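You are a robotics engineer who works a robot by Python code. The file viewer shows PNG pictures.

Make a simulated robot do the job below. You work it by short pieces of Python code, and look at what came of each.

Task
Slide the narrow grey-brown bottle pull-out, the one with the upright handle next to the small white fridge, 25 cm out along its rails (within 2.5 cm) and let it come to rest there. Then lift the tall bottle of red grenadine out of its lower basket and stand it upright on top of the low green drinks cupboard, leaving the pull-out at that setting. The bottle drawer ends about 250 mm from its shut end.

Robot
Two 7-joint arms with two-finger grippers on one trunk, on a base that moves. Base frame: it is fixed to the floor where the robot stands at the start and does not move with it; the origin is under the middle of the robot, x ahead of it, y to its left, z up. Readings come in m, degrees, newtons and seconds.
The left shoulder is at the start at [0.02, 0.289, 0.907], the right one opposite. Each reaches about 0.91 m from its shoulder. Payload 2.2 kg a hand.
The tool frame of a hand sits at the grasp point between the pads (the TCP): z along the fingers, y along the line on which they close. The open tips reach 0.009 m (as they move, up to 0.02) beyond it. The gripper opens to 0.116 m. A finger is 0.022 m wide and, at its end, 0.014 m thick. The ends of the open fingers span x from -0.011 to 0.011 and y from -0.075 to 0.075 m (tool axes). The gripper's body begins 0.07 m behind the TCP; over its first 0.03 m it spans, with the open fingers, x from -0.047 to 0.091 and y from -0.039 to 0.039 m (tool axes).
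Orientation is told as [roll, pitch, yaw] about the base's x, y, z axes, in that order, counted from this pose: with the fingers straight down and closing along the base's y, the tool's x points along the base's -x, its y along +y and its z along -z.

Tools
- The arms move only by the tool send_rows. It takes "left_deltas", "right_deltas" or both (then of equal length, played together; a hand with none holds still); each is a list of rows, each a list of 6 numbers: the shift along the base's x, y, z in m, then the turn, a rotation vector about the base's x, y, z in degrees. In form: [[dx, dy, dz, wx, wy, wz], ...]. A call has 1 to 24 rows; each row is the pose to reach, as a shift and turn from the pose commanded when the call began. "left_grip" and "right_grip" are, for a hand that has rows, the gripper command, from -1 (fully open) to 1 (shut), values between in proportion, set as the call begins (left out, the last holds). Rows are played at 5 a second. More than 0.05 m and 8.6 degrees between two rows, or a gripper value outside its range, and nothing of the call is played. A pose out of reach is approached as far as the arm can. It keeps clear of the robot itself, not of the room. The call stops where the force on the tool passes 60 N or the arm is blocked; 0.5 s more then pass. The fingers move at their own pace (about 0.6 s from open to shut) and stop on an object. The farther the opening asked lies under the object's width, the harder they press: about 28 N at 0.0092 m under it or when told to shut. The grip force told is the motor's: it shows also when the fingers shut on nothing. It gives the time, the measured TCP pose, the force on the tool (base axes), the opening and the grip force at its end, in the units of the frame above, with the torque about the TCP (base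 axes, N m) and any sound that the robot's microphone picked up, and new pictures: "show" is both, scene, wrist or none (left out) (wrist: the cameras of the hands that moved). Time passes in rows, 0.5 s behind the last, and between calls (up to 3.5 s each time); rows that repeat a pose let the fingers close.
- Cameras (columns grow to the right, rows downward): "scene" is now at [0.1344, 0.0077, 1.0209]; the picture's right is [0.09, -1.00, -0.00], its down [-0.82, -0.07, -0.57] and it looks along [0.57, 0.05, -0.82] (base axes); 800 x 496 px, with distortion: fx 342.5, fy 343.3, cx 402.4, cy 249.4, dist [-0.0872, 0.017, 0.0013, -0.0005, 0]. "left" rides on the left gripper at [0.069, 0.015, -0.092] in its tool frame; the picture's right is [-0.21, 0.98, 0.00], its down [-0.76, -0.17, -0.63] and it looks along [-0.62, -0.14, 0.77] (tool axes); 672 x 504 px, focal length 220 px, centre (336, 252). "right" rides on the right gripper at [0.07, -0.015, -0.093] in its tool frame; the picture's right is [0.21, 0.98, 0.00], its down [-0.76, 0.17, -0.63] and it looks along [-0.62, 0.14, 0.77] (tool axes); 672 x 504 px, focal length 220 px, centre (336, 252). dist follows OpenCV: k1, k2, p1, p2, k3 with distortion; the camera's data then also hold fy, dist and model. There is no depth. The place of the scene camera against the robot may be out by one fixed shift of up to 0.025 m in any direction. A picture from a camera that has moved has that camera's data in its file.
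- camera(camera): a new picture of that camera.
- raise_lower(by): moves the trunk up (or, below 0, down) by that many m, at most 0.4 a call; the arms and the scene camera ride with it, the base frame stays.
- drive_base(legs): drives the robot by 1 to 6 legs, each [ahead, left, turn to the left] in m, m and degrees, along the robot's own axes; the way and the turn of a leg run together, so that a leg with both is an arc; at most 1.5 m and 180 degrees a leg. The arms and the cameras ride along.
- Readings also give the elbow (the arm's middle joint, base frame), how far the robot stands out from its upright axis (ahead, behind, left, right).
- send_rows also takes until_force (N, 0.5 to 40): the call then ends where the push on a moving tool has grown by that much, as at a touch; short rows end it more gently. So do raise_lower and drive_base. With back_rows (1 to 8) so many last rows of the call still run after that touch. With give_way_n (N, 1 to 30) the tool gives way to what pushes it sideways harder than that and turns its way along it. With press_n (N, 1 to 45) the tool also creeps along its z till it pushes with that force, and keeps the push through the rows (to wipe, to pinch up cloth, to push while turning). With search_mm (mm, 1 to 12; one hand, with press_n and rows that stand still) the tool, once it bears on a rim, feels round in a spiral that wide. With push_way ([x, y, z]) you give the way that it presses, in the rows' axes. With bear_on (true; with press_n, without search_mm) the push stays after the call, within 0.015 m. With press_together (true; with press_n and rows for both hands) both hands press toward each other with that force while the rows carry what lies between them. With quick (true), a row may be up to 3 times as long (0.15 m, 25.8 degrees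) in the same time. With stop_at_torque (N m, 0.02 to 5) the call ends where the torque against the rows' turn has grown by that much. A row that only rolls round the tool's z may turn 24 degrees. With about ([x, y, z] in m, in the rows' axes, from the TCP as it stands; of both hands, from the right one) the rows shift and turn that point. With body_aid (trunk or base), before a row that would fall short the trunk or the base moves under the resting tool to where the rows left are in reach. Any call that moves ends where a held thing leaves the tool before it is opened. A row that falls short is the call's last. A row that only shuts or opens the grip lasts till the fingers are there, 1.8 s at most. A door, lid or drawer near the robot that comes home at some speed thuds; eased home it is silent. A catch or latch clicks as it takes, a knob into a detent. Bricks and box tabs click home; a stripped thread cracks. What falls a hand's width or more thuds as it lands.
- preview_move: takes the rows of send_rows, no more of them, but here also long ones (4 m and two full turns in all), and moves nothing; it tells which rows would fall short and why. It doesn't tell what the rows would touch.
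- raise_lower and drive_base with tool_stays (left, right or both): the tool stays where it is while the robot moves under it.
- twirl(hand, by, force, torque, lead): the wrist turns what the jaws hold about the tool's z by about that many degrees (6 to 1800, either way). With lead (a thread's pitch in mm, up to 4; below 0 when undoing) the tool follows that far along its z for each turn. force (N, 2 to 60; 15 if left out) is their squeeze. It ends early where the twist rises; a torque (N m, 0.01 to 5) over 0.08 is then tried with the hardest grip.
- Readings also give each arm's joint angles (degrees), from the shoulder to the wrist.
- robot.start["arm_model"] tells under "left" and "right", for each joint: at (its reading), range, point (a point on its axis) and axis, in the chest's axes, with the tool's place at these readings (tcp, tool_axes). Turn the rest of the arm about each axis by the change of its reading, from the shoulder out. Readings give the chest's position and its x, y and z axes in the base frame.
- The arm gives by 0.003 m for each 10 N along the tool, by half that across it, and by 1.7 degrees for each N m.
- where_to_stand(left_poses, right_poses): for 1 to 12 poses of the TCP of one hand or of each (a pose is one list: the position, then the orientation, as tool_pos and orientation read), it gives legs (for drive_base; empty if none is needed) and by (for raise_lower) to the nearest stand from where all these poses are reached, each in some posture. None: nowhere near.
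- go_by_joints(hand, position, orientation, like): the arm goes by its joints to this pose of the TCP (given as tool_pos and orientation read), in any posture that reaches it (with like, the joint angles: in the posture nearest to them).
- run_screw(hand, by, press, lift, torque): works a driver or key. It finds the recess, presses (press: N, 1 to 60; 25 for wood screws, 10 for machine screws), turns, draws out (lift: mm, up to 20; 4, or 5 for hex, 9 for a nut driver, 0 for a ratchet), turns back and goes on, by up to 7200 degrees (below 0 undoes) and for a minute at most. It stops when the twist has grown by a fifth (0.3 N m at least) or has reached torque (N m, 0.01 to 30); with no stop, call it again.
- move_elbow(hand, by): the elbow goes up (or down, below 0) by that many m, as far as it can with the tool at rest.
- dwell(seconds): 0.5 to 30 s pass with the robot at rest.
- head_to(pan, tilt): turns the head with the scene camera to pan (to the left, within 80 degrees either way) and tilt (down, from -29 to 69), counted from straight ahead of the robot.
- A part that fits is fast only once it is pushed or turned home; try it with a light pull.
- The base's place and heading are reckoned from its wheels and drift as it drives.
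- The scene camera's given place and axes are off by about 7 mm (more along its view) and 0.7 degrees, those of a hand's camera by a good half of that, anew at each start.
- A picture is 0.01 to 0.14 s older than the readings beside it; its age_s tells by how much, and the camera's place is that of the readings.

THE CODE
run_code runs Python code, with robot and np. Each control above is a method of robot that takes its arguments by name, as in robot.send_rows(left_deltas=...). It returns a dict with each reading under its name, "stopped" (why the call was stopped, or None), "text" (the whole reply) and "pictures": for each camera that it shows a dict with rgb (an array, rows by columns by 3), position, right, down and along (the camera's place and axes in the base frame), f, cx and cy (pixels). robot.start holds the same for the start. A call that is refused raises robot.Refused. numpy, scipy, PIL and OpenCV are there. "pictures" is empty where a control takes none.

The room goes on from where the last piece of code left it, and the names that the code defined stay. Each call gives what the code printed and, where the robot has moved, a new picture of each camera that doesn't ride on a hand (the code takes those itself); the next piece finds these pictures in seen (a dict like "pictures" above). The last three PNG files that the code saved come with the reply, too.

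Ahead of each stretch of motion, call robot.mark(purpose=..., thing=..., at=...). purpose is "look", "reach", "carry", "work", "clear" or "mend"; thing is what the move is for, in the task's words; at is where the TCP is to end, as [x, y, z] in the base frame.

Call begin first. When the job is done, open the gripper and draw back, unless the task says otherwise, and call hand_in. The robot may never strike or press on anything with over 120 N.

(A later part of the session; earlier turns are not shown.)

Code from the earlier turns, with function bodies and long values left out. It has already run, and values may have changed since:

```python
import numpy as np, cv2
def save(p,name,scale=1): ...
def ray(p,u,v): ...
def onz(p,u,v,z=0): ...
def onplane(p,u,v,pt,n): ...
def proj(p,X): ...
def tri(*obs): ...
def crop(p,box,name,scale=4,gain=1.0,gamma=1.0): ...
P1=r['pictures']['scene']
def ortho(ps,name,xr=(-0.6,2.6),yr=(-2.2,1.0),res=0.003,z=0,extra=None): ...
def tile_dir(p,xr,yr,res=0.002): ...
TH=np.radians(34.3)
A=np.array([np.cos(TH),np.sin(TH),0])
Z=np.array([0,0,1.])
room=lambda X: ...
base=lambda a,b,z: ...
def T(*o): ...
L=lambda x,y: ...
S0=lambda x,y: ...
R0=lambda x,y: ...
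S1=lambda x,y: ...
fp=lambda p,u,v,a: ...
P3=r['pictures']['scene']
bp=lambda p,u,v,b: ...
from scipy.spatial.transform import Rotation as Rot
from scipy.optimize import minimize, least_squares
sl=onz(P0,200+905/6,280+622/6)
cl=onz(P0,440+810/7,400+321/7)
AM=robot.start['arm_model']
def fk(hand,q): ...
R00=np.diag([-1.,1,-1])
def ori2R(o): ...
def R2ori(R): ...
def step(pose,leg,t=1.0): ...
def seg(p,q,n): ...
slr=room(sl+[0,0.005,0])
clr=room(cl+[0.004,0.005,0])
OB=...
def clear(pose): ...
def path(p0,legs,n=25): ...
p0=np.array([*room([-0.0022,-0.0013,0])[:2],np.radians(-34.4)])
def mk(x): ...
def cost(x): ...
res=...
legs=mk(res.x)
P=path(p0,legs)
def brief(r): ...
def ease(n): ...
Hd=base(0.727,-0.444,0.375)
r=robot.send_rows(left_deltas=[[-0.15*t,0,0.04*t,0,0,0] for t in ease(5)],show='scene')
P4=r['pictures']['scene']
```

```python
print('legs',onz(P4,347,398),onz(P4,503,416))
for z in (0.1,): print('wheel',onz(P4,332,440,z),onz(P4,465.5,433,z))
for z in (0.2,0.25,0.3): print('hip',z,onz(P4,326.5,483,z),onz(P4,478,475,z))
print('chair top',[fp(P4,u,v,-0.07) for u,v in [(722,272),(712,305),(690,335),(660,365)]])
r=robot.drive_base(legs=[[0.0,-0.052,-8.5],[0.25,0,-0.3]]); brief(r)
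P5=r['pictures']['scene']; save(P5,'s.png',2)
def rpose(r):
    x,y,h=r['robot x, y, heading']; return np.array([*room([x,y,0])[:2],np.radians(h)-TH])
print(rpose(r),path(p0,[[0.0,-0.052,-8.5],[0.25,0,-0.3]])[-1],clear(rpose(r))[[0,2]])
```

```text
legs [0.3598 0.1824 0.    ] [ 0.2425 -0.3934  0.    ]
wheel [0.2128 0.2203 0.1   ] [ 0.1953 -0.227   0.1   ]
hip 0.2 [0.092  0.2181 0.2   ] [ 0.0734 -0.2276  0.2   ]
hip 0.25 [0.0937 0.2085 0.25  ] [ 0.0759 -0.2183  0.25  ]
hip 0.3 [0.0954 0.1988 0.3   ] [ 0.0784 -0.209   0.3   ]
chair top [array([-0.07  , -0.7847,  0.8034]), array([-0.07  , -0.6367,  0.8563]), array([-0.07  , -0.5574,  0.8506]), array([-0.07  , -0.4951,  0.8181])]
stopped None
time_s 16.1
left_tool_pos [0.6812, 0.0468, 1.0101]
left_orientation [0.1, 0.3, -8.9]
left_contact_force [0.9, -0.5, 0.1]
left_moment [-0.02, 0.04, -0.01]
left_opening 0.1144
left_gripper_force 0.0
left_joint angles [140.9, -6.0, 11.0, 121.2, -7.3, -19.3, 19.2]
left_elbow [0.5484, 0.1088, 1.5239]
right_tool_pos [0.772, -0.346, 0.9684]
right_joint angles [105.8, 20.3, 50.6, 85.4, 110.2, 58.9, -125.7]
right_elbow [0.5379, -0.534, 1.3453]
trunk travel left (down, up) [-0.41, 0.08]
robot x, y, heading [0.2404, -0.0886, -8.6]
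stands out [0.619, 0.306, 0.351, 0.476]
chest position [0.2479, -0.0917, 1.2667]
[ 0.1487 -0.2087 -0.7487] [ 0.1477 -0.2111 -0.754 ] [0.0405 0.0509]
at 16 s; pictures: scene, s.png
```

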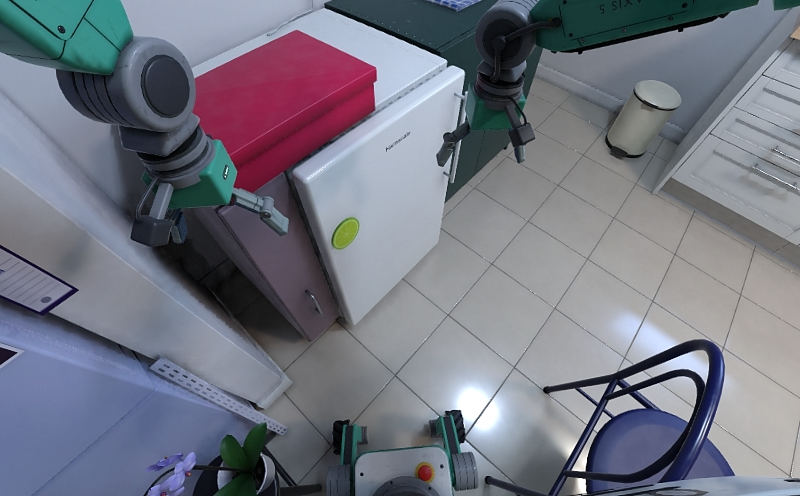

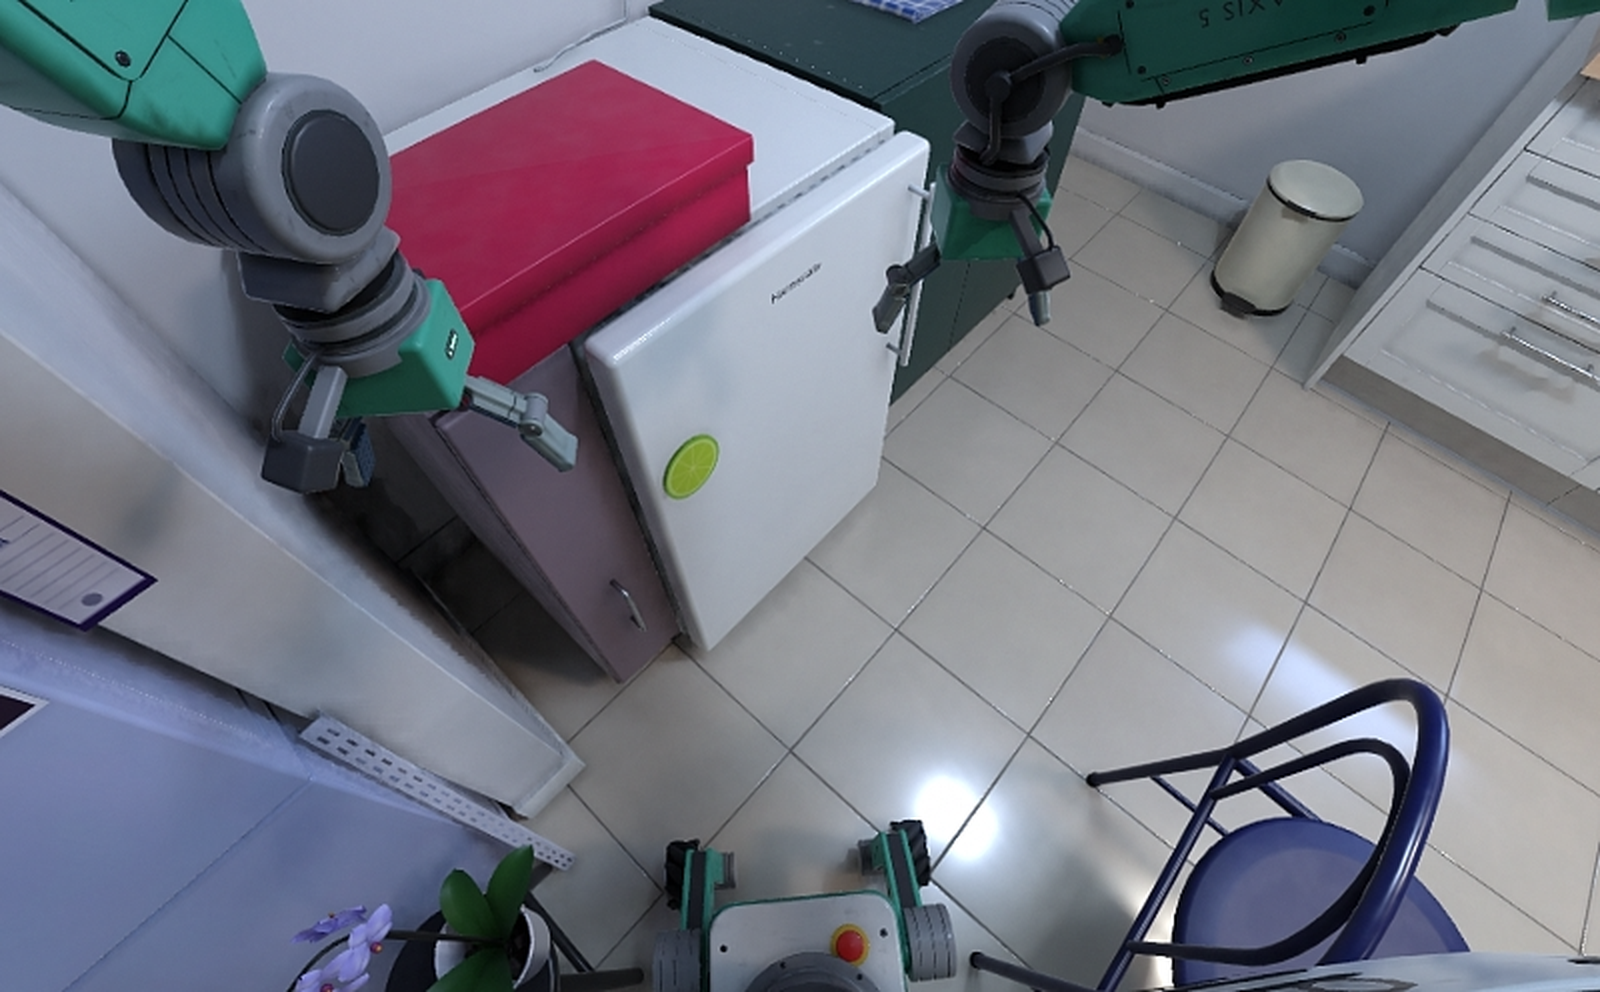

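```python
print('legs',onz(P5,318.5,488),onz(P5,489,480.5),onz(P5,547,389.5),onz(P4,567,348.5))
p1=rpose(r); ST=np.array([0.30,-1.10,np.radians(21)])
def cost(x):
    P=path(p1,mk(x),16); c=np.array([clear(p) for p in P]); e=P[-1]
    return np.log(np.exp(-c*200).sum())/200+5*((e[0]-0.345)**2+0.1*(e[1]+0.8)**2+(e[2]+np.pi/2)**2)+0.01*sum(np.hypot(l[0],l[1]) for l in mk(x))
res=minimize(cost,[0.15,0,-0.01,0.28,-0.08,-0.29,0.2,0,-0.17],method='SLSQP',bounds=[(0.08,0.5),(-0.1,0.1),(-0.4,0)]*3,options=dict(maxiter=150,ftol=1e-8))
legsA=mk(res.x); print(np.array(legsA))
P=path(p1,legsA)
for p in P[3::4]: c=clear(p); print(p[:2],round(np.degrees(p[2]),1),c.min().round(3),c.argmin(),c[[0,2]])
p2=P[-1]
def cost2(x):
    P=path(p2,mk(x),16); c=np.array([clear(p) for p in P]); e=P[-1]
    return np.log(np.exp(-c*200).sum())/200+20*((e-ST)**2).sum()+0.05*sum(np.hypot(l[0],l[1]) for l in mk(x))
res=minimize(cost2,[0.4,-0.05,0,0.0,0,0.8,0,0.1,0.3],method='SLSQP',bounds=[(-0.3,0.6),(-0.3,0.3),(0,1.2)]*3,options=dict(maxiter=150,ftol=1e-8))
legsB=mk(res.x); print(np.array(legsB))
P=path(p2,legsB)
for p in P[3::4]: c=clear(p); print(p[:2],round(np.degrees(p[2]),1),c.min().round(3),c.argmin(),'Lhand',step(p,[0.41,0.2,0])[:2],'Rhand',step(p,[0.56,-0.17,0])[:2])
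```

```text
legs [0.3563 0.1787 0.    ] [ 0.2377 -0.3933  0.    ] [ 0.464 -0.719  0.   ] [ 0.4645 -0.7181  0.    ]
[[  0.2071  -0.0118  -6.2299]
 [  0.3458  -0.1    -35.6223]
 [  0.08     0.0145  -5.2476]]
[ 0.1724 -0.2338] -43.9 0.043 0 [0.0435 0.0483]
[ 0.1956 -0.2594] -45.0 0.046 0 [0.0457 0.0462]
[ 0.2184 -0.2854] -46.0 0.045 2 [0.0473 0.0447]
[ 0.2407 -0.3118] -47.1 0.044 2 [0.0481 0.0437]
[ 0.2626 -0.3386] -48.1 0.043 2 [0.0482 0.0432]
[ 0.2839 -0.3657] -49.1 0.043 2 [0.0475 0.0433]
[ 0.3062 -0.4214] -55.1 0.041 2 [0.0428 0.0411]
[ 0.3225 -0.4791] -61.0 0.036 0 [0.0365 0.0418]
[ 0.3328 -0.5382] -66.9 0.045 2 [0.0993 0.0454]
[ 0.337 -0.598] -72.9 0.052 2 [0.1797 0.0518]
[ 0.3349 -0.658 ] -78.8 0.061 2 [0.2583 0.061 ]
[ 0.3267 -0.7174] -84.8 0.073 2 [0.3323 0.0729]
[ 0.3302 -0.7305] -85.6 0.08 2 [0.3475 0.0797]
[ 0.3335 -0.7436] -86.5 0.087 2 [0.3626 0.0868]
[ 0.3366 -0.7568] -87.4 0.084 8 [0.3775 0.0939]
[ 0.3396 -0.77  ] -88.3 0.082 8 [0.3922 0.1016]
[ 0.3423 -0.7833] -89.1 0.084 8 [0.4067 0.1098]
[ 0.3448 -0.7966] -90.0 0.085 8 [0.4209 0.1185]
[[ 0.4391 -0.0277  0.    ]
 [-0.0149 -0.0726 83.5153]
 [ 0.0553  0.1614 27.4553]]
[ 0.3402 -0.8698] -90.0 0.09 8 Lhand [ 0.5402 -1.2798] Rhand [ 0.1702 -1.4298]
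[ 0.3356 -0.943 ] -90.0 0.094 8 Lhand [ 0.5356 -1.353 ] Rhand [ 0.1656 -1.503 ]
[ 0.3309 -1.0161] -90.0 0.099 8 Lhand [ 0.5309 -1.4261] Rhand [ 0.1609 -1.5761]
[ 0.3263 -1.0893] -90.0 0.096 3 Lhand [ 0.5263 -1.4993] Rhand [ 0.1563 -1.6493]
[ 0.3217 -1.1625] -90.0 0.092 3 Lhand [ 0.5217 -1.5725] Rhand [ 0.1517 -1.7225]
[ 0.3171 -1.2357] -90.0 0.11 3 Lhand [ 0.5171 -1.6457] Rhand [ 0.1471 -1.7957]
[ 0.3048 -1.2347] -76.1 0.124 3 Lhand [ 0.5976 -1.5845] Rhand [ 0.2745 -1.8191]
[ 0.2927 -1.2366] -62.2 0.159 3 Lhand [ 0.661  -1.5058] Rhand [ 0.4038 -1.8112]
[ 0.2813 -1.2415] -48.2 0.164 3 Lhand [ 0.7036 -1.4141] Rhand [ 0.5275 -1.7725]
[ 0.2715 -1.2489] -34.3 0.136 3 Lhand [ 0.7229 -1.3149] Rhand [ 0.6381 -1.7051]
[ 0.2638 -1.2585] -20.4 0.092 3 Lhand [ 0.7178 -1.214 ] Rhand [ 0.7294 -1.6131]
[ 0.2586 -1.2697] -6.5 0.101 8 Lhand [ 0.6885 -1.1172] Rhand [ 0.7958 -1.5018]
[ 0.2697 -1.2435] -1.9 0.106 8 Lhand [ 0.6861 -1.0573] Rhand [ 0.8237 -1.4321]
[ 0.2787 -1.2166] 2.7 0.111 8 Lhand [ 0.679  -0.9977] Rhand [ 0.846  -1.3603]
[ 0.2856 -1.189 ] 7.2 0.111 8 Lhand [ 0.6671 -0.9389] Rhand [ 0.8626 -1.287 ]
[ 0.2902 -1.161 ] 11.8 0.106 8 Lhand [ 0.6506 -0.8812] Rhand [ 0.8732 -1.2127]
[ 0.2926 -1.1326] 16.4 0.097 8 Lhand [ 0.6295 -0.825 ] Rhand [ 0.8778 -1.1377]
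[ 0.2927 -1.1042] 21.0 0.084 8 Lhand [ 0.604  -0.7707] Rhand [ 0.8765 -1.0625]
at 16 s; pictures: none, as the robot has not moved
```

```python
r=robot.drive_base(legs=[[0.207,-0.013,-6.2],[0.346,-0.1,-35.6],[0.16,0.012,-5.3]]); brief(r)
P6=r['pictures']['scene']; save(P6,'s.png',2); print(rpose(r),clear(rpose(r)).min())
```

```text
stopped None
time_s 21.0
left_tool_pos [1.1744, -0.7528, 1.0091]
left_orientation [0.1, 0.3, -55.3]
left_contact_force [0.8, 0.3, 0.7]
left_moment [-0.01, 0.01, -0.01]
left_opening 0.1144
left_gripper_force 0.1
left_joint angles [140.8, -6.0, 11.0, 121.2, -7.3, -19.3, 19.2]
left_elbow [1.1273, -0.6117, 1.5284]
right_tool_pos [0.9528, -1.0899, 0.9672]
right_joint angles [105.8, 20.3, 50.6, 85.4, 110.2, 58.9, -125.7]
right_elbow [0.6564, -1.0478, 1.3424]
trunk travel left (down, up) [-0.41, 0.08]
robot x, y, heading [0.7711, -0.5284, -55.4]
stands out [0.62, 0.312, 0.351, 0.476]
chest position [0.7771, -0.5349, 1.2657]
[ 0.3392 -0.871  -1.5656] 0.08982123489193591
at 21 s; pictures: scene, s.png
```

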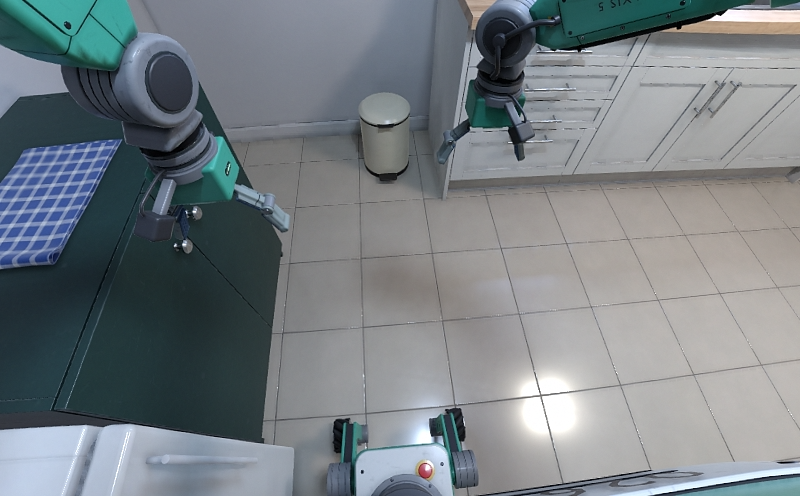

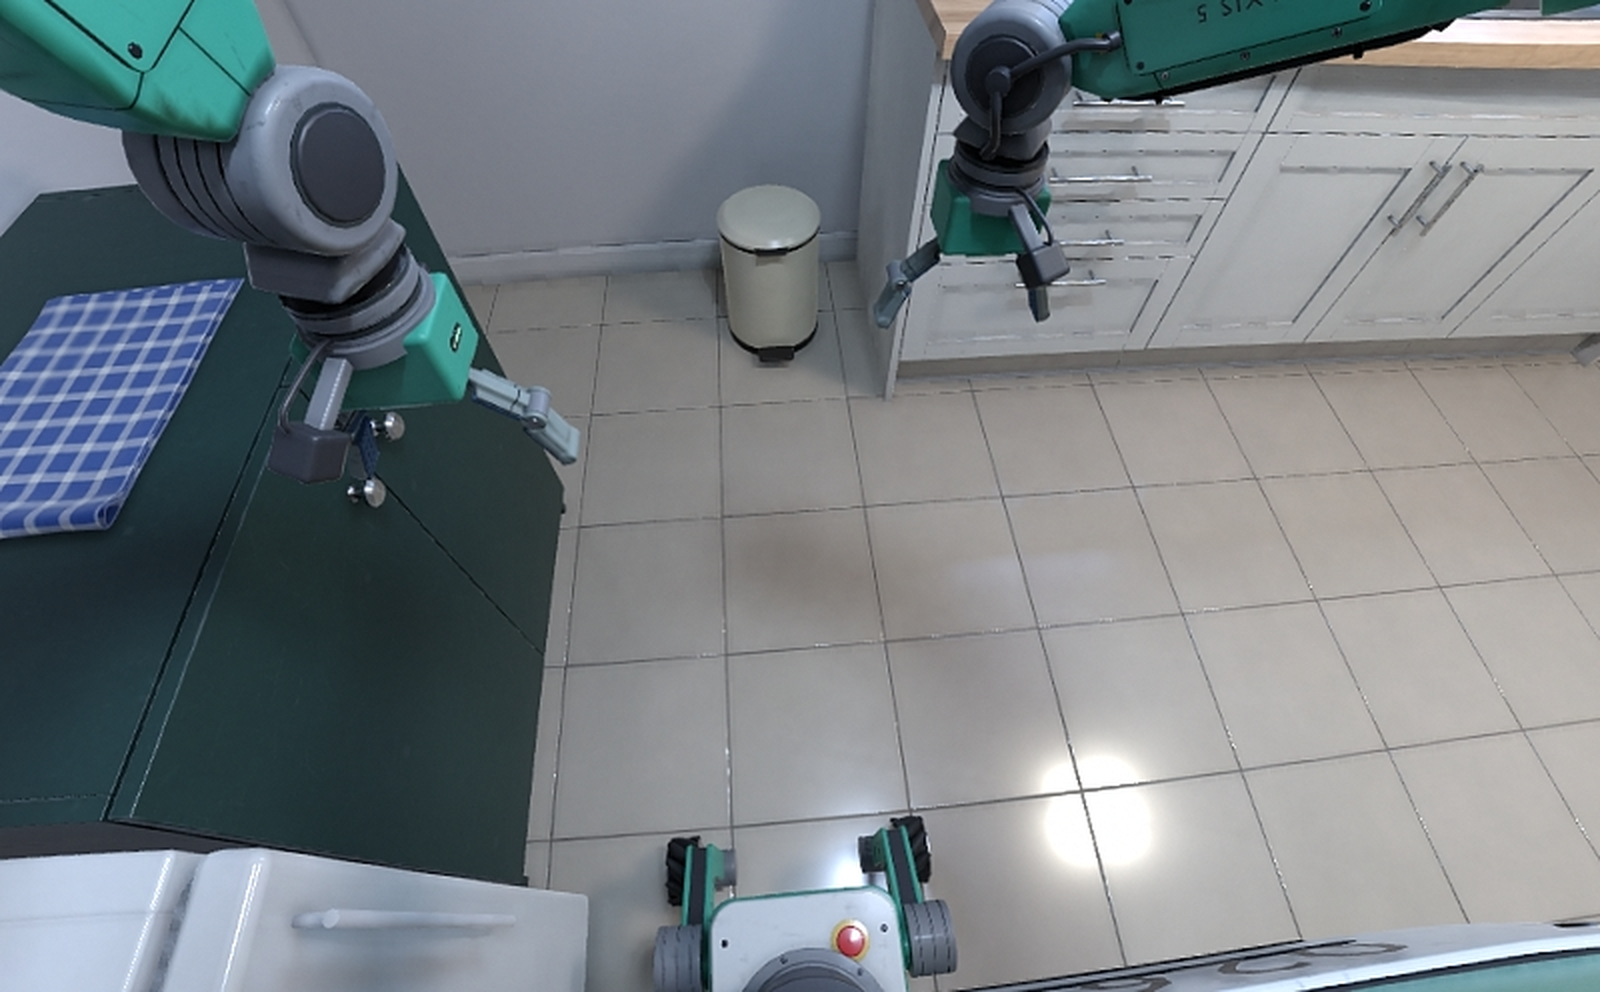

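```python
print('fridge corner top',room(onz(P6,133,425,0.88)),'bottom',room(onz(P6,294,448,0.037)),'handle',room(onz(P6,166,459,0.852)),'green',room(onz(P6,65,410,0.88)),room(onz(P6,140,195,0.88)),'towel',room(onz(P6,54,264,0.88)))
print(tile_dir(P6,(0.6,1.2),(-1.5,-0.95)))
p2=rpose(r)
res=minimize(cost2,[0.36,-0.03,0,-0.015,-0.07,0.83,0.055,0.16,0.27],method='SLSQP',bounds=[(-0.3,0.6),(-0.3,0.3),(0,1.2)]*3,options=dict(maxiter=150,ftol=1e-8))
legsB=[[round(float(v),3) for v in l] for l in mk(res.x)]; print(legsB)
P=path(p2,legsB); cm=min(clear(p).min() for p in P); print(cm,P[-1])
fc=room(onz(P6,294,448,0.037))
if cm>0.07 and np.hypot(*(fc[:2]-[0.71,-1.09]))<0.03:
    r=robot.drive_base(legs=legsB); brief(r); P7=r['pictures']['scene']; print(rpose(r))
    r=robot.head_to(pan=42,tilt=48); P8=r['pictures']['scene']; save(P7,'s0.png',2); save(P8,'s.png',2)
```

```text
fridge corner top [ 0.6974 -1.067   0.88  ] bottom [ 0.7057 -1.0702  0.037 ] handle [ 0.6569 -1.025   0.852 ] green [ 0.8068 -1.0904  0.88  ] [ 0.8268 -1.4929  0.88  ] towel [ 0.9403 -1.3404  0.88  ]
[np.float64(34.7), np.float64(124.5)]
[[0.363, -0.019, 0.0], [-0.015, -0.081, 83.219], [0.056, 0.164, 27.449]]
0.08437490671370745 [ 0.2924 -1.1053  0.366 ]
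stopped None
time_s 28.9
left_tool_pos [0.9317, -0.2977, 1.0113]
left_orientation [0.0, 0.1, 55.2]
left_contact_force [0.6, 0.8, 0.2]
left_moment [-0.01, -0.04, 0.02]
left_opening 0.1144
left_gripper_force 0.0
left_joint angles [140.8, -6.0, 11.0, 121.3, -7.3, -19.3, 19.2]
left_elbow [0.8157, -0.3889, 1.5277]
right_tool_pos [1.3241, -0.3866, 0.9684]
right_joint angles [105.8, 20.2, 50.6, 85.4, 110.2, 58.9, -125.7]
right_elbow [1.3932, -0.6749, 1.3439]
trunk travel left (down, up) [-0.411, 0.079]
robot x, y, heading [0.862, -0.7502, 55.5]
stands out [0.618, 0.298, 0.352, 0.475]
chest position [0.8668, -0.7464, 1.2676]
[ 0.2893 -1.1055  0.37  ]
at 30 s; pictures: scene, s0.png, s.png
```

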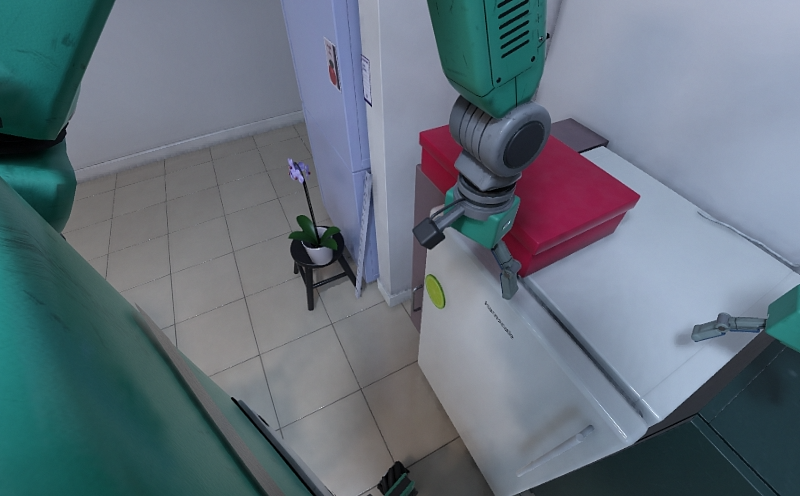

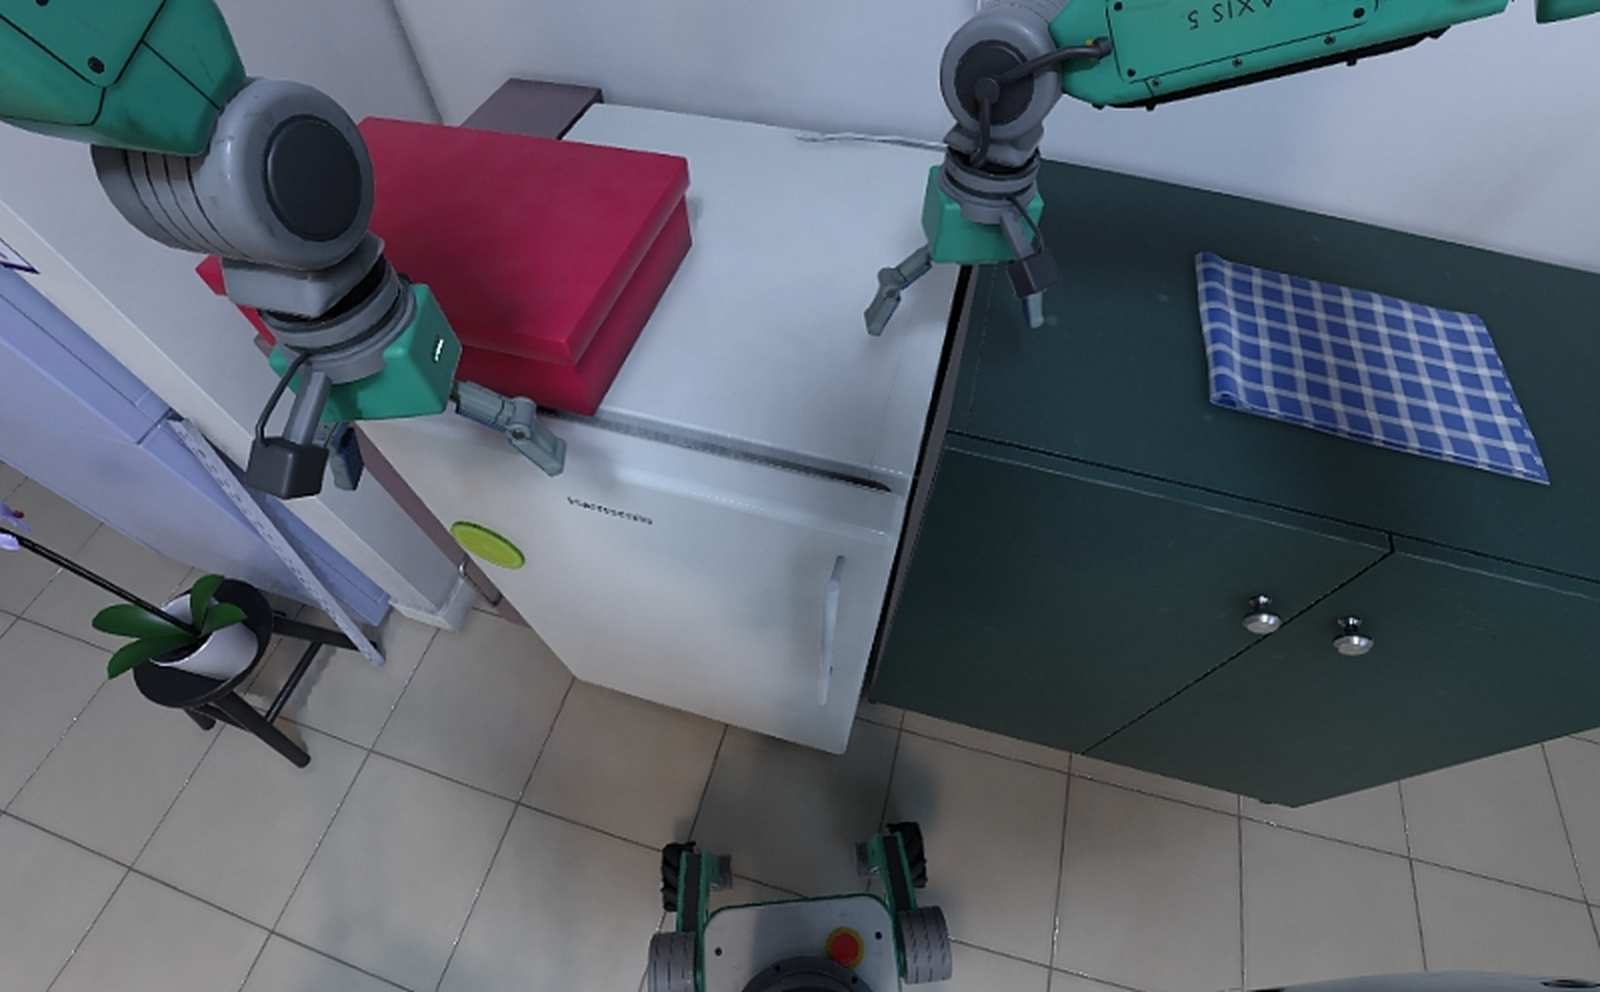

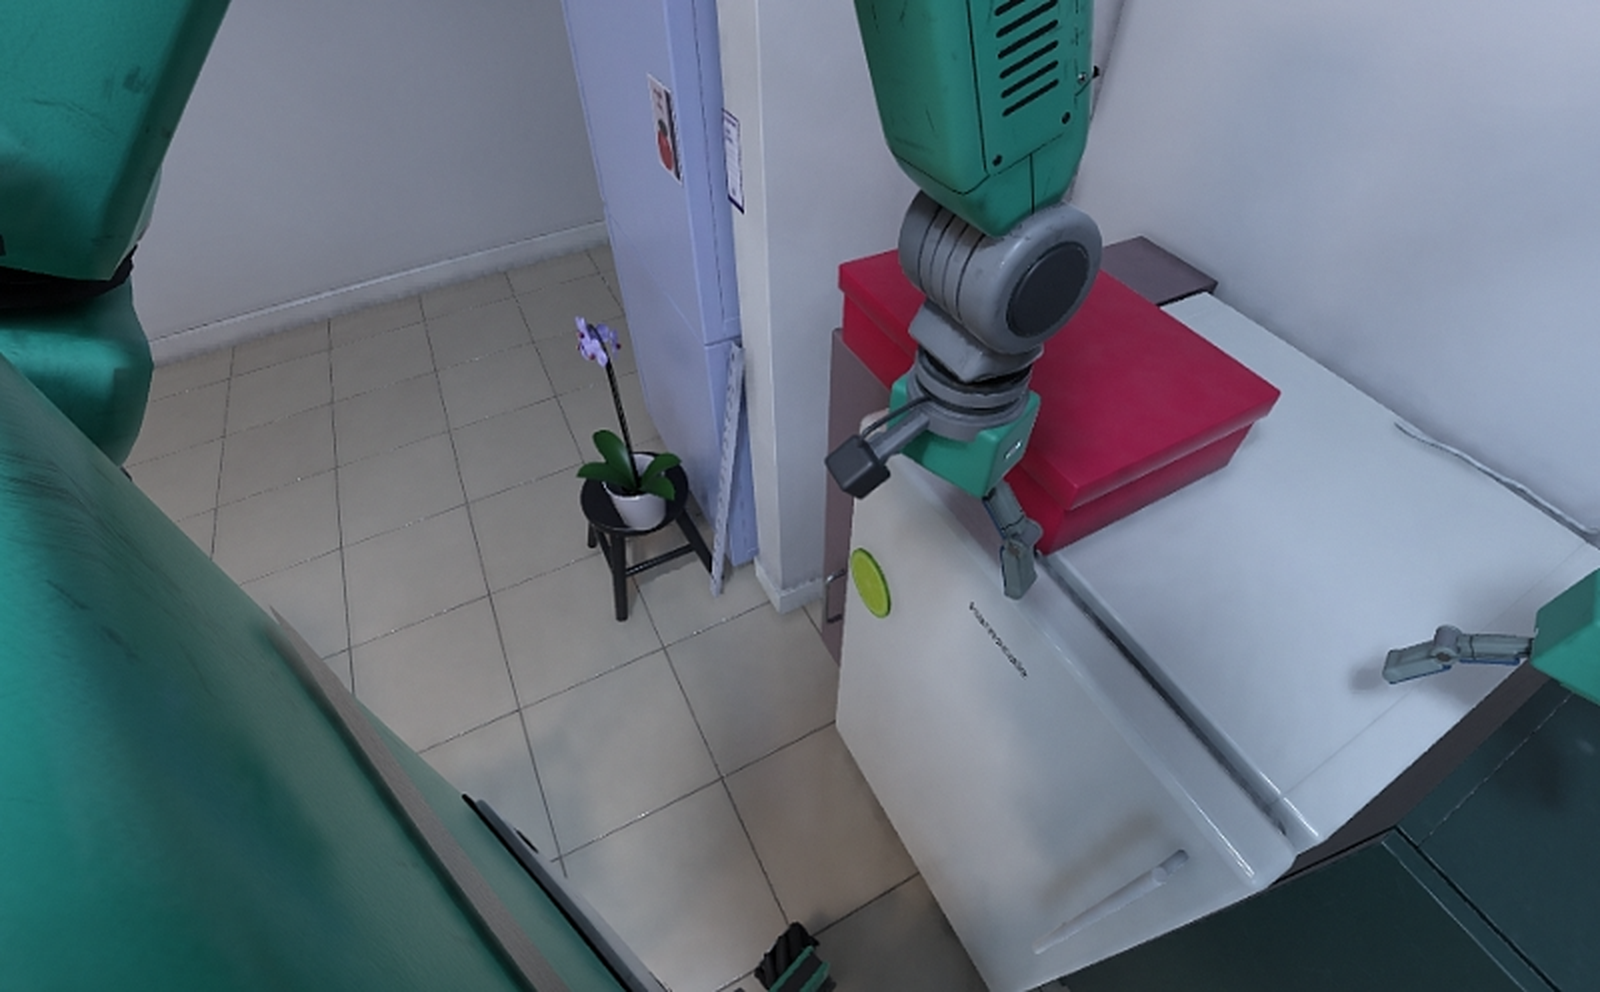

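```python
last=r
for nm,p,u,v,z in [('fridgeBL',P7,288.5,338.5,0.037),('fridgeBR',P7,422,376.5,0.037),('fridgeBL',P8,418,361,0.037),('stool',P8,311,307,0),('stool',P7,151,380,0),('wall',P8,389,306.5,0),('wall',P7,227,315,0),('green',P7,472,224,0.88),('greenmid',P7,695,274,0.88),('towel',P7,606,202,0.88),('towel',P7,598,128,0.88),('greenback',P7,600,96,0.88)]:
    print(nm,room(onz(p,u,v,z)))
print(tile_dir(P8,(0.35,0.7),(-0.2,0.1)),tile_dir(P7,(0.4,0.75),(-0.3,0.05)))
print('green top',T((P6,66,409),(P7,472,224)),T((P6,54,264),(P7,606,202)))
print('fridge handle',T((P6,166,459),(P8,581,438)))
def chest(r): return np.array(r['chest position']),np.array(r['chest axes']).T
def Rroom(yaw,pitchdown,roll=0):
    # tool z along room yaw, pitched down; camera (tool x) on the under side
    return Rot.from_euler('z',yaw+np.degrees(TH),degrees=True).as_matrix()@Rot.from_euler('y',-(90-pitchdown),degrees=True).as_matrix()@R00@Rot.from_euler('z',roll,degrees=True).as_matrix()
def ik(hand,pos,R,q0,ch,w=1e-4):
    c,C=ch; lo,hi=np.array(AM[hand]['range']).T; q0=np.clip(np.array(q0,float),lo+1,hi-1)
    def f(q):
        p,Rq,_=fk(hand,q); return np.r_[C@p+c-pos,0.3*Rot.from_matrix(C@Rq@R.T).as_rotvec(),w*(q-q0)]
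    s=least_squares(f,q0,bounds=(lo,hi)); _,_,pts=fk(hand,s.x)
    return s.x,np.linalg.norm(s.fun[:6]),pts@C.T+c
def interp(p0,R0,p1,R1,ts):
    rv=Rot.from_matrix(R1@R0.T).as_rotvec()
    return [(p0+(p1-p0)*t,Rot.from_rotvec(rv*t).as_matrix()@R0) for t in ts]
def sim(hand,poses,q,ch,every=3):
    for i,(p,R) in enumerate(poses):
        q,e,pts=ik(hand,p,R,q,ch)
        if i%every==every-1 or i==len(poses)-1: print(np.round(room(p),3),np.round(q).astype(int),round(e,4),'elb',np.round(room(pts[3]),2),'wr',np.round(room(pts[5]),2))
    return q
def cur(r,hand): return np.array(r[hand+'_tool_pos']),ori2R(r[hand+'_orientation'])
ch=chest(last); chl=(ch[0]-[0,0,0.39],ch[1])
print('shoulders',room(ch[0]+ch[1]@[0.015,0.289,0]),room(ch[0]+ch[1]@[0.015,-0.289,0]))
ts=np.linspace(0,1,13)[1:]
Rg=Rroom(12,35); G=base(0.72,-0.435,0.375); pre=G-0.13*Rg[:,2]
q=sim('left',interp(*cur(last,'left'),pre+[0,0,0.39],Rg,ts),last['left_joint angles'],ch)
q=sim('left',interp(pre,Rg,G,Rg,ts),q,chl,6); q=sim('left',interp(G,Rg,G-0.25*A,Rg,ts),q,chl,6)
W1=G-0.31*A+0.03*Z; q=sim('left',interp(G-0.25*A,Rg,W1,Rg,ts),q,chl,12)
W2=base(0.43,-0.6,0.42); q=sim('left',interp(W1,Rg,W2,Rroom(45,35),ts),q,chl,6)
W3=base(0.58,-0.6,0.42); q=sim('left',interp(W2,Rroom(45,35),W3,Rroom(80,30),ts),q,chl,6)
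W4=base(0.6,-0.44,0.33); q=sim('left',interp(W3,Rroom(80,30),W4,Rroom(80,30),ts),q,chl,6)
print('right'); pr,Rr=cur(last,'right')
q=sim('right',interp(pr,Rr,base(0.62,-1.66,0.99),Rot.from_euler('z',-70,degrees=True).as_matrix()@Rr,ts),last['right_joint angles'],ch)
```

```text
fridgeBL [ 0.7016 -0.5087  0.037 ]
fridgeBR [ 0.7088 -1.0612  0.037 ]
fridgeBL [ 0.7015 -0.5035  0.037 ]
stool [ 0.3852 -0.022   0.    ]
stool [ 0.3864 -0.0267  0.    ]
wall [ 0.7186 -0.1889  0.    ]
wall [ 0.7256 -0.1869  0.    ]
green [ 0.8069 -1.0868  0.88  ]
greenmid [ 0.8123 -1.4867  0.88  ]
towel [ 0.9352 -1.3335  0.88  ]
towel [ 1.1696 -1.3287  0.88  ]
greenback [ 1.3095 -1.3415  0.88  ]
[np.float64(34.9), np.float64(124.9)] [np.float64(34.7), np.float64(125.1)]
green top (array([ 0.792 , -1.0875,  0.8966]), array([0.0021, 0.0021])) (array([ 0.8931, -1.3131,  0.9194]), array([0.0012, 0.0012]))
fridge handle (array([ 0.6809, -1.0242,  0.8131]), array([0.0022, 0.0022]))
shoulders [ 0.2066 -0.8309  1.266 ] [ 0.4129 -1.3708  1.2657]
[ 0.605 -0.693  0.969] [134  -1   1 124 -14   4  13] 0.0 elb [ 0.47 -0.74  1.5 ] wr [ 0.56 -0.71  1.17]
[ 0.609 -0.614  0.926] [124   8  -7 122 -21  26   6] 0.0 elb [ 0.48 -0.67  1.44] wr [ 0.52 -0.64  1.11]
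[ 0.612 -0.536  0.883] [114  20 -10 112 -31  42   3] 0.0 elb [ 0.46 -0.59  1.37] wr [ 0.48 -0.57  1.04]
[ 0.616 -0.457  0.84 ] [100  31  -8  95 -43  54   5] 0.0 elb [ 0.43 -0.54  1.29] wr [ 0.45 -0.49  0.96]
[ 0.668 -0.446  0.412] [ 92  27  -3  81 -43  48  11] 0.0 elb [ 0.45 -0.56  0.86] wr [ 0.5  -0.48  0.53]
[ 0.72  -0.435  0.375] [ 82  24   1  63 -45  41  19] 0.0 elb [ 0.46 -0.58  0.8 ] wr [ 0.55 -0.47  0.49]
[ 0.595 -0.435  0.375] [ 86  32  -4  82 -46  56  10] 0.0 elb [ 0.42 -0.54  0.82] wr [ 0.43 -0.47  0.49]
[ 0.47  -0.435  0.375] [ 85  41 -10  91 -52  68   5] 0.0 elb [ 0.37 -0.51  0.82] wr [ 0.3  -0.47  0.49]
[ 0.41  -0.435  0.405] [ 90  45 -17  98 -57  74   3] 0.0 elb [ 0.34 -0.49  0.85] wr [ 0.24 -0.47  0.52]
[ 0.42  -0.518  0.412] [ 89  44  -6 117 -34  81 -11] 0.0 elb [ 0.36 -0.5   0.84] wr [ 0.27 -0.6   0.53]
[ 0.43 -0.6   0.42] [ 80  41  13 127 -10  97 -17] 0.0 elb [ 0.38 -0.52  0.8 ] wr [ 0.31 -0.72  0.54]
[ 0.505 -0.6    0.42 ] [ 79  36  31 118  14  98 -19] 0.0 elb [ 0.41 -0.54  0.79] wr [ 0.42 -0.76  0.53]
[ 0.58 -0.6   0.42] [ 76  28  45 101  33 100 -21] 0.0 elb [ 0.45 -0.57  0.77] wr [ 0.55 -0.78  0.52]
[ 0.59  -0.52   0.375] [ 73  31  42  88  29  87 -24] 0.0 elb [ 0.43 -0.56  0.76] wr [ 0.56 -0.7   0.48]
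[ 0.6  -0.44  0.33] [ 67  31  42  70  28  72 -28] 0.0 elb [ 0.42 -0.57  0.73] wr [ 0.57 -0.62  0.43]
right
[ 0.812 -1.215  0.974] [ 118   40   39  113   99   53 -102] 0.0001 elb [ 0.74 -1.48  1.38] wr [ 0.81 -1.22  1.18]
[ 0.748 -1.364  0.979] [137  68  20 132  85  61 -90] 0.0001 elb [ 0.64 -1.64  1.35] wr [ 0.75 -1.36  1.19]
[ 0.684 -1.512  0.985] [ 128  121   50  137   73   99 -106] 0.0001 elb [ 0.42 -1.72  1.15] wr [ 0.68 -1.51  1.19]
[ 0.62 -1.66  0.99] [ 119  141   71  128   72  103 -121] 0.0 elb [ 0.29 -1.69  1.13] wr [ 0.62 -1.66  1.2 ]
at 30 s; pictures: none, as the robot has not moved
```

```python
TH=np.radians(34.9); A=np.array([np.cos(TH),np.sin(TH),0]); B=np.array([-np.sin(TH),np.cos(TH),0]); RM=np.stack([A,B,Z],1)
fbl=(room(onz(P7,288.5,338.5,0.037))+room(onz(P8,418,361,0.037)))/2; print(fbl)
Hr=np.array([fbl[0]+0.016,fbl[1]+0.091,0.37]); print(Hr,proj(P8,[base(*Hr[:2],0.435),base(*Hr[:2],0.3)]),proj(P7,[base(*Hr[:2],0.435),base(*Hr[:2],0.3)]))
crop(P8,(390,260,450,340),'c0.png',10,gamma=0.7)
q=last['right_joint angles']
for dz in np.linspace(0,0.4,9):
    q,e,pts=ik('right',pr,Rr,q,(ch[0]-[0,0,dz],ch[1])); print(round(dz,2),np.round(q),round(e,4),room(pts[3]))
def rows_from(p0,R0,poses): return [[*map(float,p-p0),*map(float,np.degrees(Rot.from_matrix(R@R0.T).as_rotvec()))] for p,R in poses]
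Rg=Rroom(12,35); G=base(*Hr); pre=G-0.13*Rg[:,2]
pl,Rl=cur(last,'left')
print(robot.preview_move(left_deltas=rows_from(pl,Rl,interp(pl,Rl,pre+[0,0,0.37],Rg,ease(12))))['text'])
print(robot.preview_move(right_deltas=[[0,0,d,0,0,0] for d in (0.1,0.2,0.3,0.37,0.41)])['text'])
chl=(ch[0]-[0,0,0.37],ch[1])
q=sim('left',interp(pre,Rg,G,Rg,ts),[100,31,-8,95,-43,54,5],chl,6)
```

```text
[ 0.6962 -0.5134  0.037 ]
[ 0.7122 -0.4224  0.37  ] [[413.032  288.1813]
 [412.293  309.3696]] [[227.9653 284.9218]
 [244.6057 302.5503]]
0.0 [ 105.   20.   51.   84.  111.   59. -126.] 0.0 [ 0.7559 -1.3508  1.3398]
0.05 [ 110.   21.   53.   86.  113.   63. -127.] 0.0 [ 0.7498 -1.3608  1.3169]
0.1 [ 114.   22.   55.   86.  116.   68. -128.] 0.0 [ 0.7421 -1.3689  1.2914]
0.15 [ 118.   23.   57.   85.  119.   72. -129.] 0.0 [ 0.7333 -1.3747  1.2635]
0.2 [ 121.   23.   59.   83.  122.   77. -131.] 0.0 [ 0.7238 -1.3775  1.2335]
0.25 [ 125.   22.   60.   80.  124.   83. -133.] 0.0 [ 0.7138 -1.377   1.2016]
0.3 [ 127.   21.   62.   75.  127.   88. -135.] 0.0 [ 0.7036 -1.3726  1.1681]
0.35 [ 130.   19.   64.   69.  129.   94. -137.] 0.0 [ 0.693  -1.3634  1.1331]
0.4 [ 132.   16.   65.   61.  130.  100. -140.] 0.0001 [ 0.6819 -1.3482  1.0962]
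every row is in reach
every row is in reach
[ 0.66  -0.433  0.407] [ 86  28  -2  74 -45  47  14] 0.0 elb [ 0.44 -0.56  0.85] wr [ 0.49 -0.47  0.53]
[ 0.712 -0.422  0.37 ] [ 76  24   2  53 -48  39  25] 0.0 elb [ 0.44 -0.59  0.78] wr [ 0.55 -0.46  0.49]
at 30 s; pictures: scene, c0.png
```

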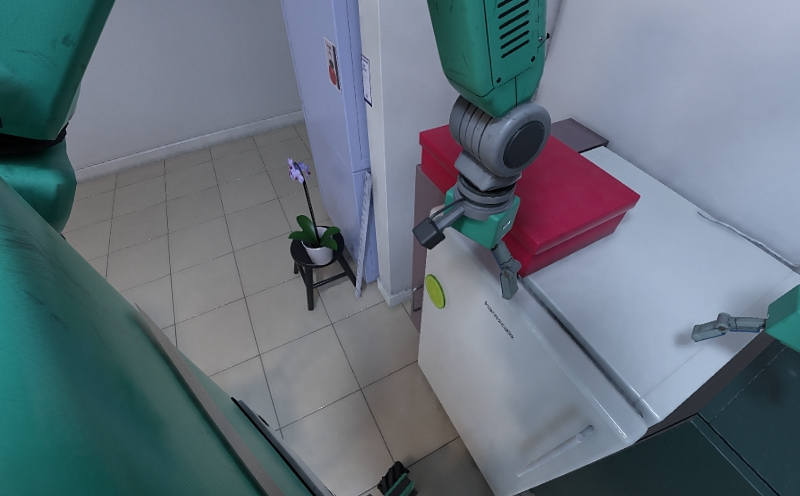

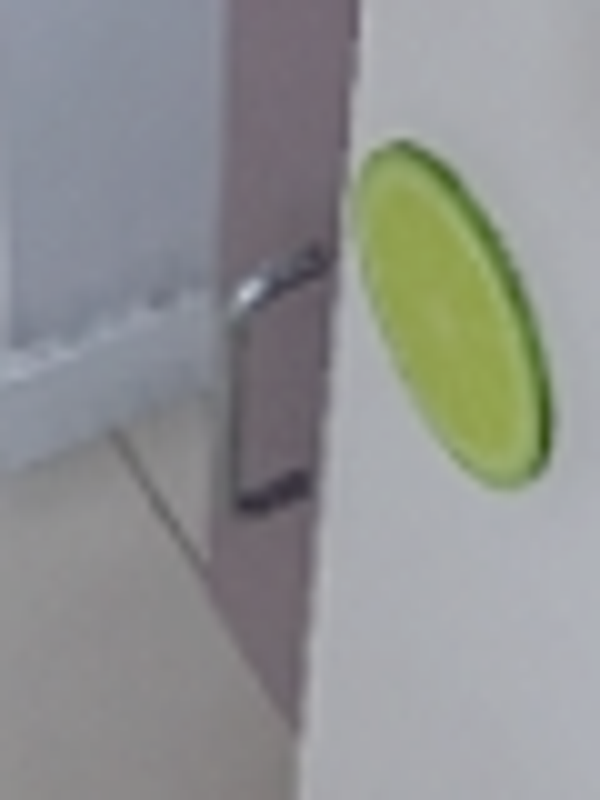

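```python
robot.mark(purpose='reach',thing='upright handle of the bottle pull-out',at=[float(x) for x in G])
r=robot.send_rows(left_deltas=rows_from(pl,Rl,interp(pl,Rl,pre+[0,0,0.37],Rg,ease(11))),left_grip=0.0,show='both'); brief(r)
PL1=r['pictures']['left']; save(PL1,'l0.png')
print(room(r['left_elbow']))
if r['stopped'] is None and 0.1<room(r['left_elbow'])[0]<0.58:
    r=robot.raise_lower(by=-0.37,tool_stays='right'); brief(r)
    PL2=robot.camera(camera='left')['pictures']['left']; save(PL2,'l.png',2)
    print(room(r['left_tool_pos']),room(r['left_elbow']))
last=r
```

```text
stopped None
time_s 33.2
left_tool_pos [0.7551, -0.0178, 0.8128]
left_orientation [-0.3, -54.7, 47.0]
left_contact_force [-0.4, 0.0, 0.5]
left_moment [0.02, 0.0, 0.0]
left_opening 0.0566
left_gripper_force 0.1
left_joint angles [96.2, 32.8, -5.6, 90.4, -45.1, 52.9, 6.1]
left_elbow [0.6501, -0.2058, 1.2693]
right_tool_pos [1.3245, -0.3874, 0.9693]
right_joint angles [105.9, 20.4, 50.6, 85.6, 110.2, 58.8, -125.7]
right_elbow [1.3928, -0.6802, 1.3431]
trunk travel left (down, up) [-0.411, 0.079]
robot x, y, heading [0.8623, -0.7514, 55.1]
stands out [0.618, 0.299, 0.583, 0.474]
chest position [0.8666, -0.7451, 1.2661]
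  * left joints allow a turn about the tool's z of [300.0, -320.0]
[ 0.4154 -0.5407  1.2693]
stopped None
time_s 39.5
left_tool_pos [0.7545, -0.0176, 0.4445]
left_orientation [-0.3, -54.7, 47.0]
left_contact_force [-0.3, -0.3, 0.8]
left_moment [0.03, 0.02, 0.02]
left_opening 0.0566
left_gripper_force 0.0
left_joint angles [96.1, 32.9, -5.3, 90.0, -45.2, 52.6, 6.2]
left_elbow [0.6473, -0.2032, 0.8972]
right_tool_pos [1.3242, -0.3855, 0.9684]
right_joint angles [131.4, 18.3, 64.1, 67.2, 129.5, 96.4, -137.9]
right_elbow [1.344, -0.7253, 1.1253]
trunk travel left (down, up) [-0.041, 0.449]
robot x, y, heading [0.8623, -0.7514, 55.1]
stands out [0.617, 0.299, 0.583, 0.458]
chest position [0.8645, -0.747, 0.8961]
[ 0.6087 -0.4461  0.4445] [ 0.4146 -0.537   0.8972]
at 39 s; pictures: scene, l0.png, l.png
```

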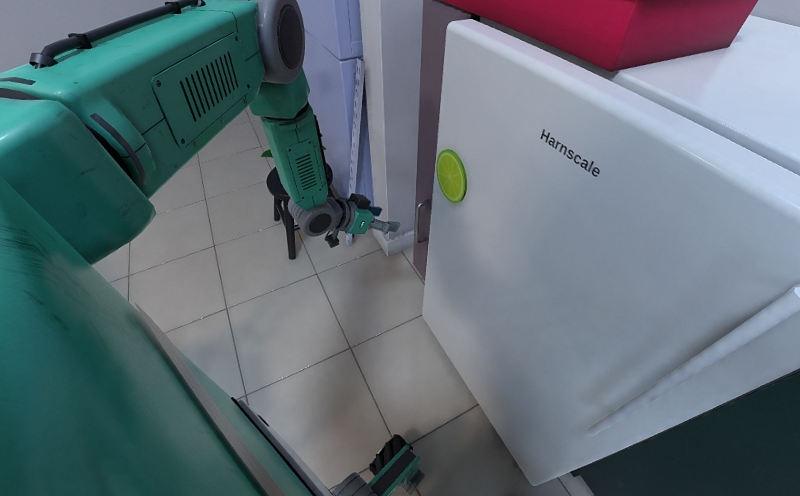

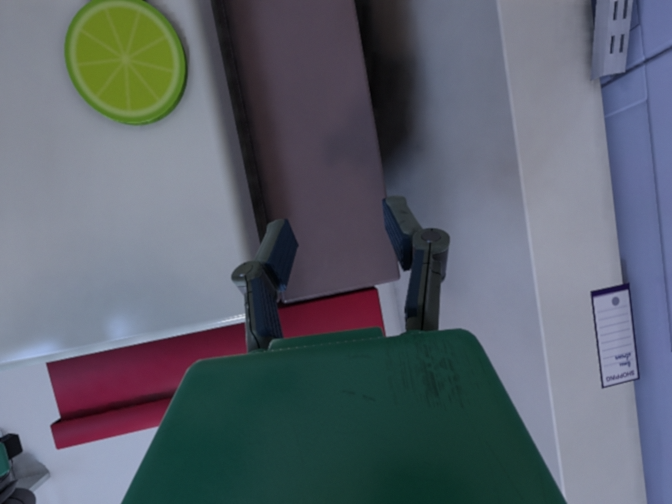

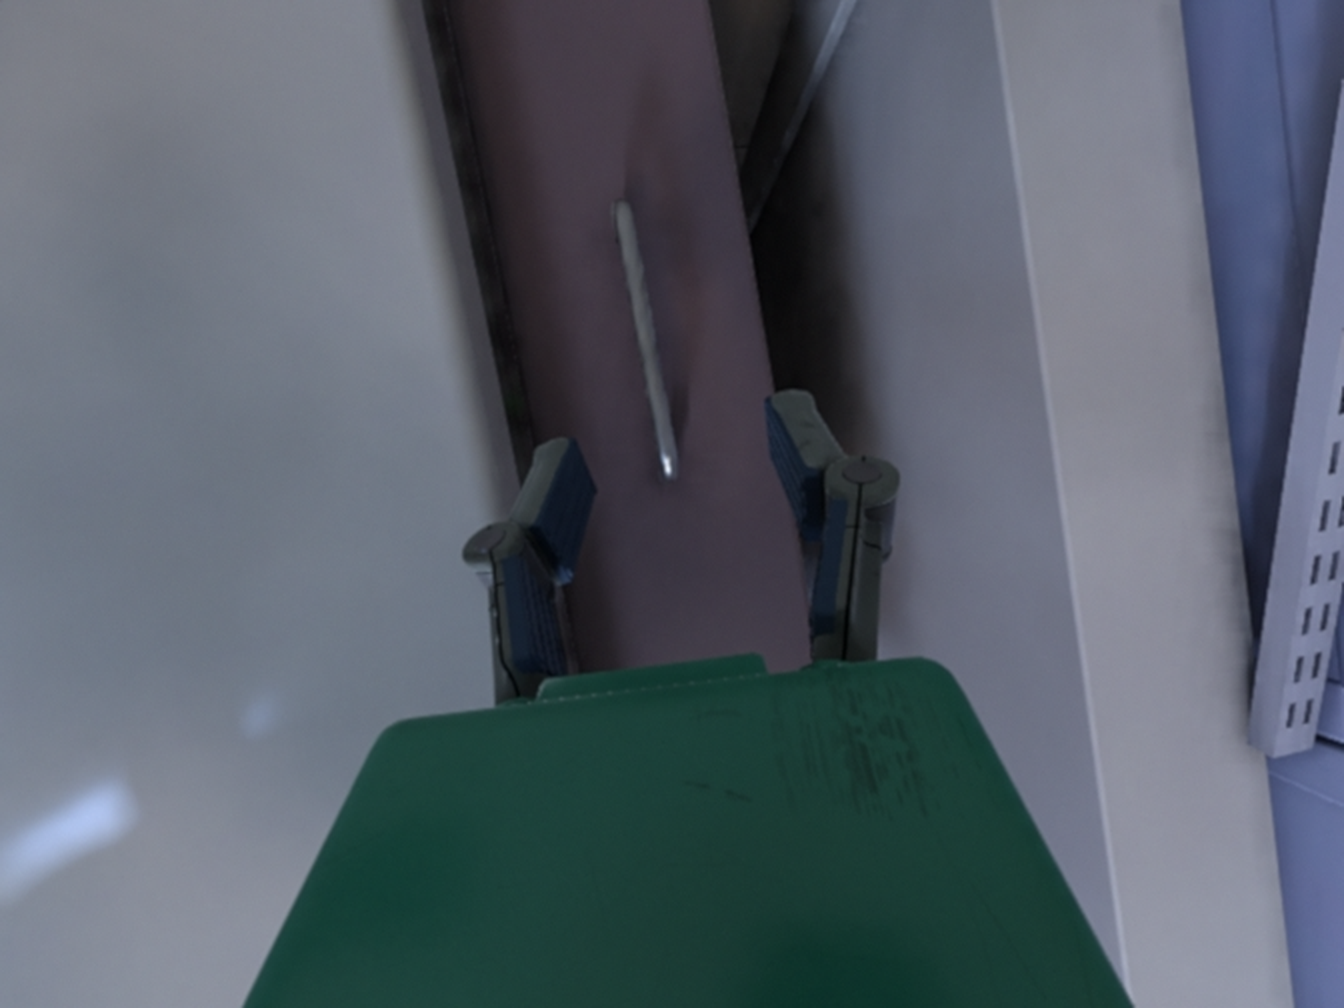

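```python
P9=seen['scene']; crop(P9,(360,180,450,290),'c0.png',9,gamma=0.7)
print(T((PL2,334,234),(P9,418,205)),T((PL2,311.5,104.5),(P9,416.5,242)))
print('TCP in scene',proj(P9,last['left_tool_pos']))
# depth from the hand camera alone: lime magnet / front edges
for a in (0.70,0.71,0.72): print(a,fp(PL2,334,234,a),fp(PL2,311.5,104.5,a))
for a in (0.735,0.745,0.755): print(a,'front top corners',fp(PL1,399,279,a),fp(PL1,281,303,a),'edge',fp(PL2,365,70,a),fp(PL2,243,100,a))
print('strip top',T((PL1,595,80),(PL2,637,378)),T((PL1,595,80),(PL2,637,378),(P9,364,62)))
print(room(PL2['position']))
```

```text
(array([ 0.7117, -0.4345,  0.4379]), array([0.0056, 0.0056])) (array([ 0.7068, -0.4385,  0.3114]), array([0.0005, 0.0005]))
TCP in scene [[384.5724 220.8261]]
0.7 [ 0.7    -0.4394  0.4343] [ 0.7    -0.4393  0.315 ]
0.71 [ 0.71   -0.4387  0.4341] [ 0.71   -0.4386  0.309 ]
0.72 [ 0.72   -0.4379  0.4338] [ 0.72   -0.4378  0.303 ]
0.735 front top corners [ 0.735  -0.3729  0.8657] [ 0.735  -0.5074  0.8674] edge [ 0.735  -0.3732  0.2655] [ 0.735  -0.506   0.2808]
0.745 front top corners [ 0.745  -0.3695  0.8681] [ 0.745  -0.5095  0.8698] edge [ 0.745  -0.3698  0.2583] [ 0.745  -0.5081  0.2742]
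0.755 front top corners [ 0.755  -0.3661  0.8704] [ 0.755  -0.5117  0.8722] edge [ 0.755  -0.3664  0.2511] [ 0.755  -0.5102  0.2677]
strip top (array([ 0.7342, -0.096 ,  0.6753]), array([0.005, 0.005])) (array([ 0.734, -0.091,  0.679]), array([0.0093, 0.0026, 0.0083]))
[ 0.4926 -0.4556  0.4396]
at 39 s; pictures: c0.png
```

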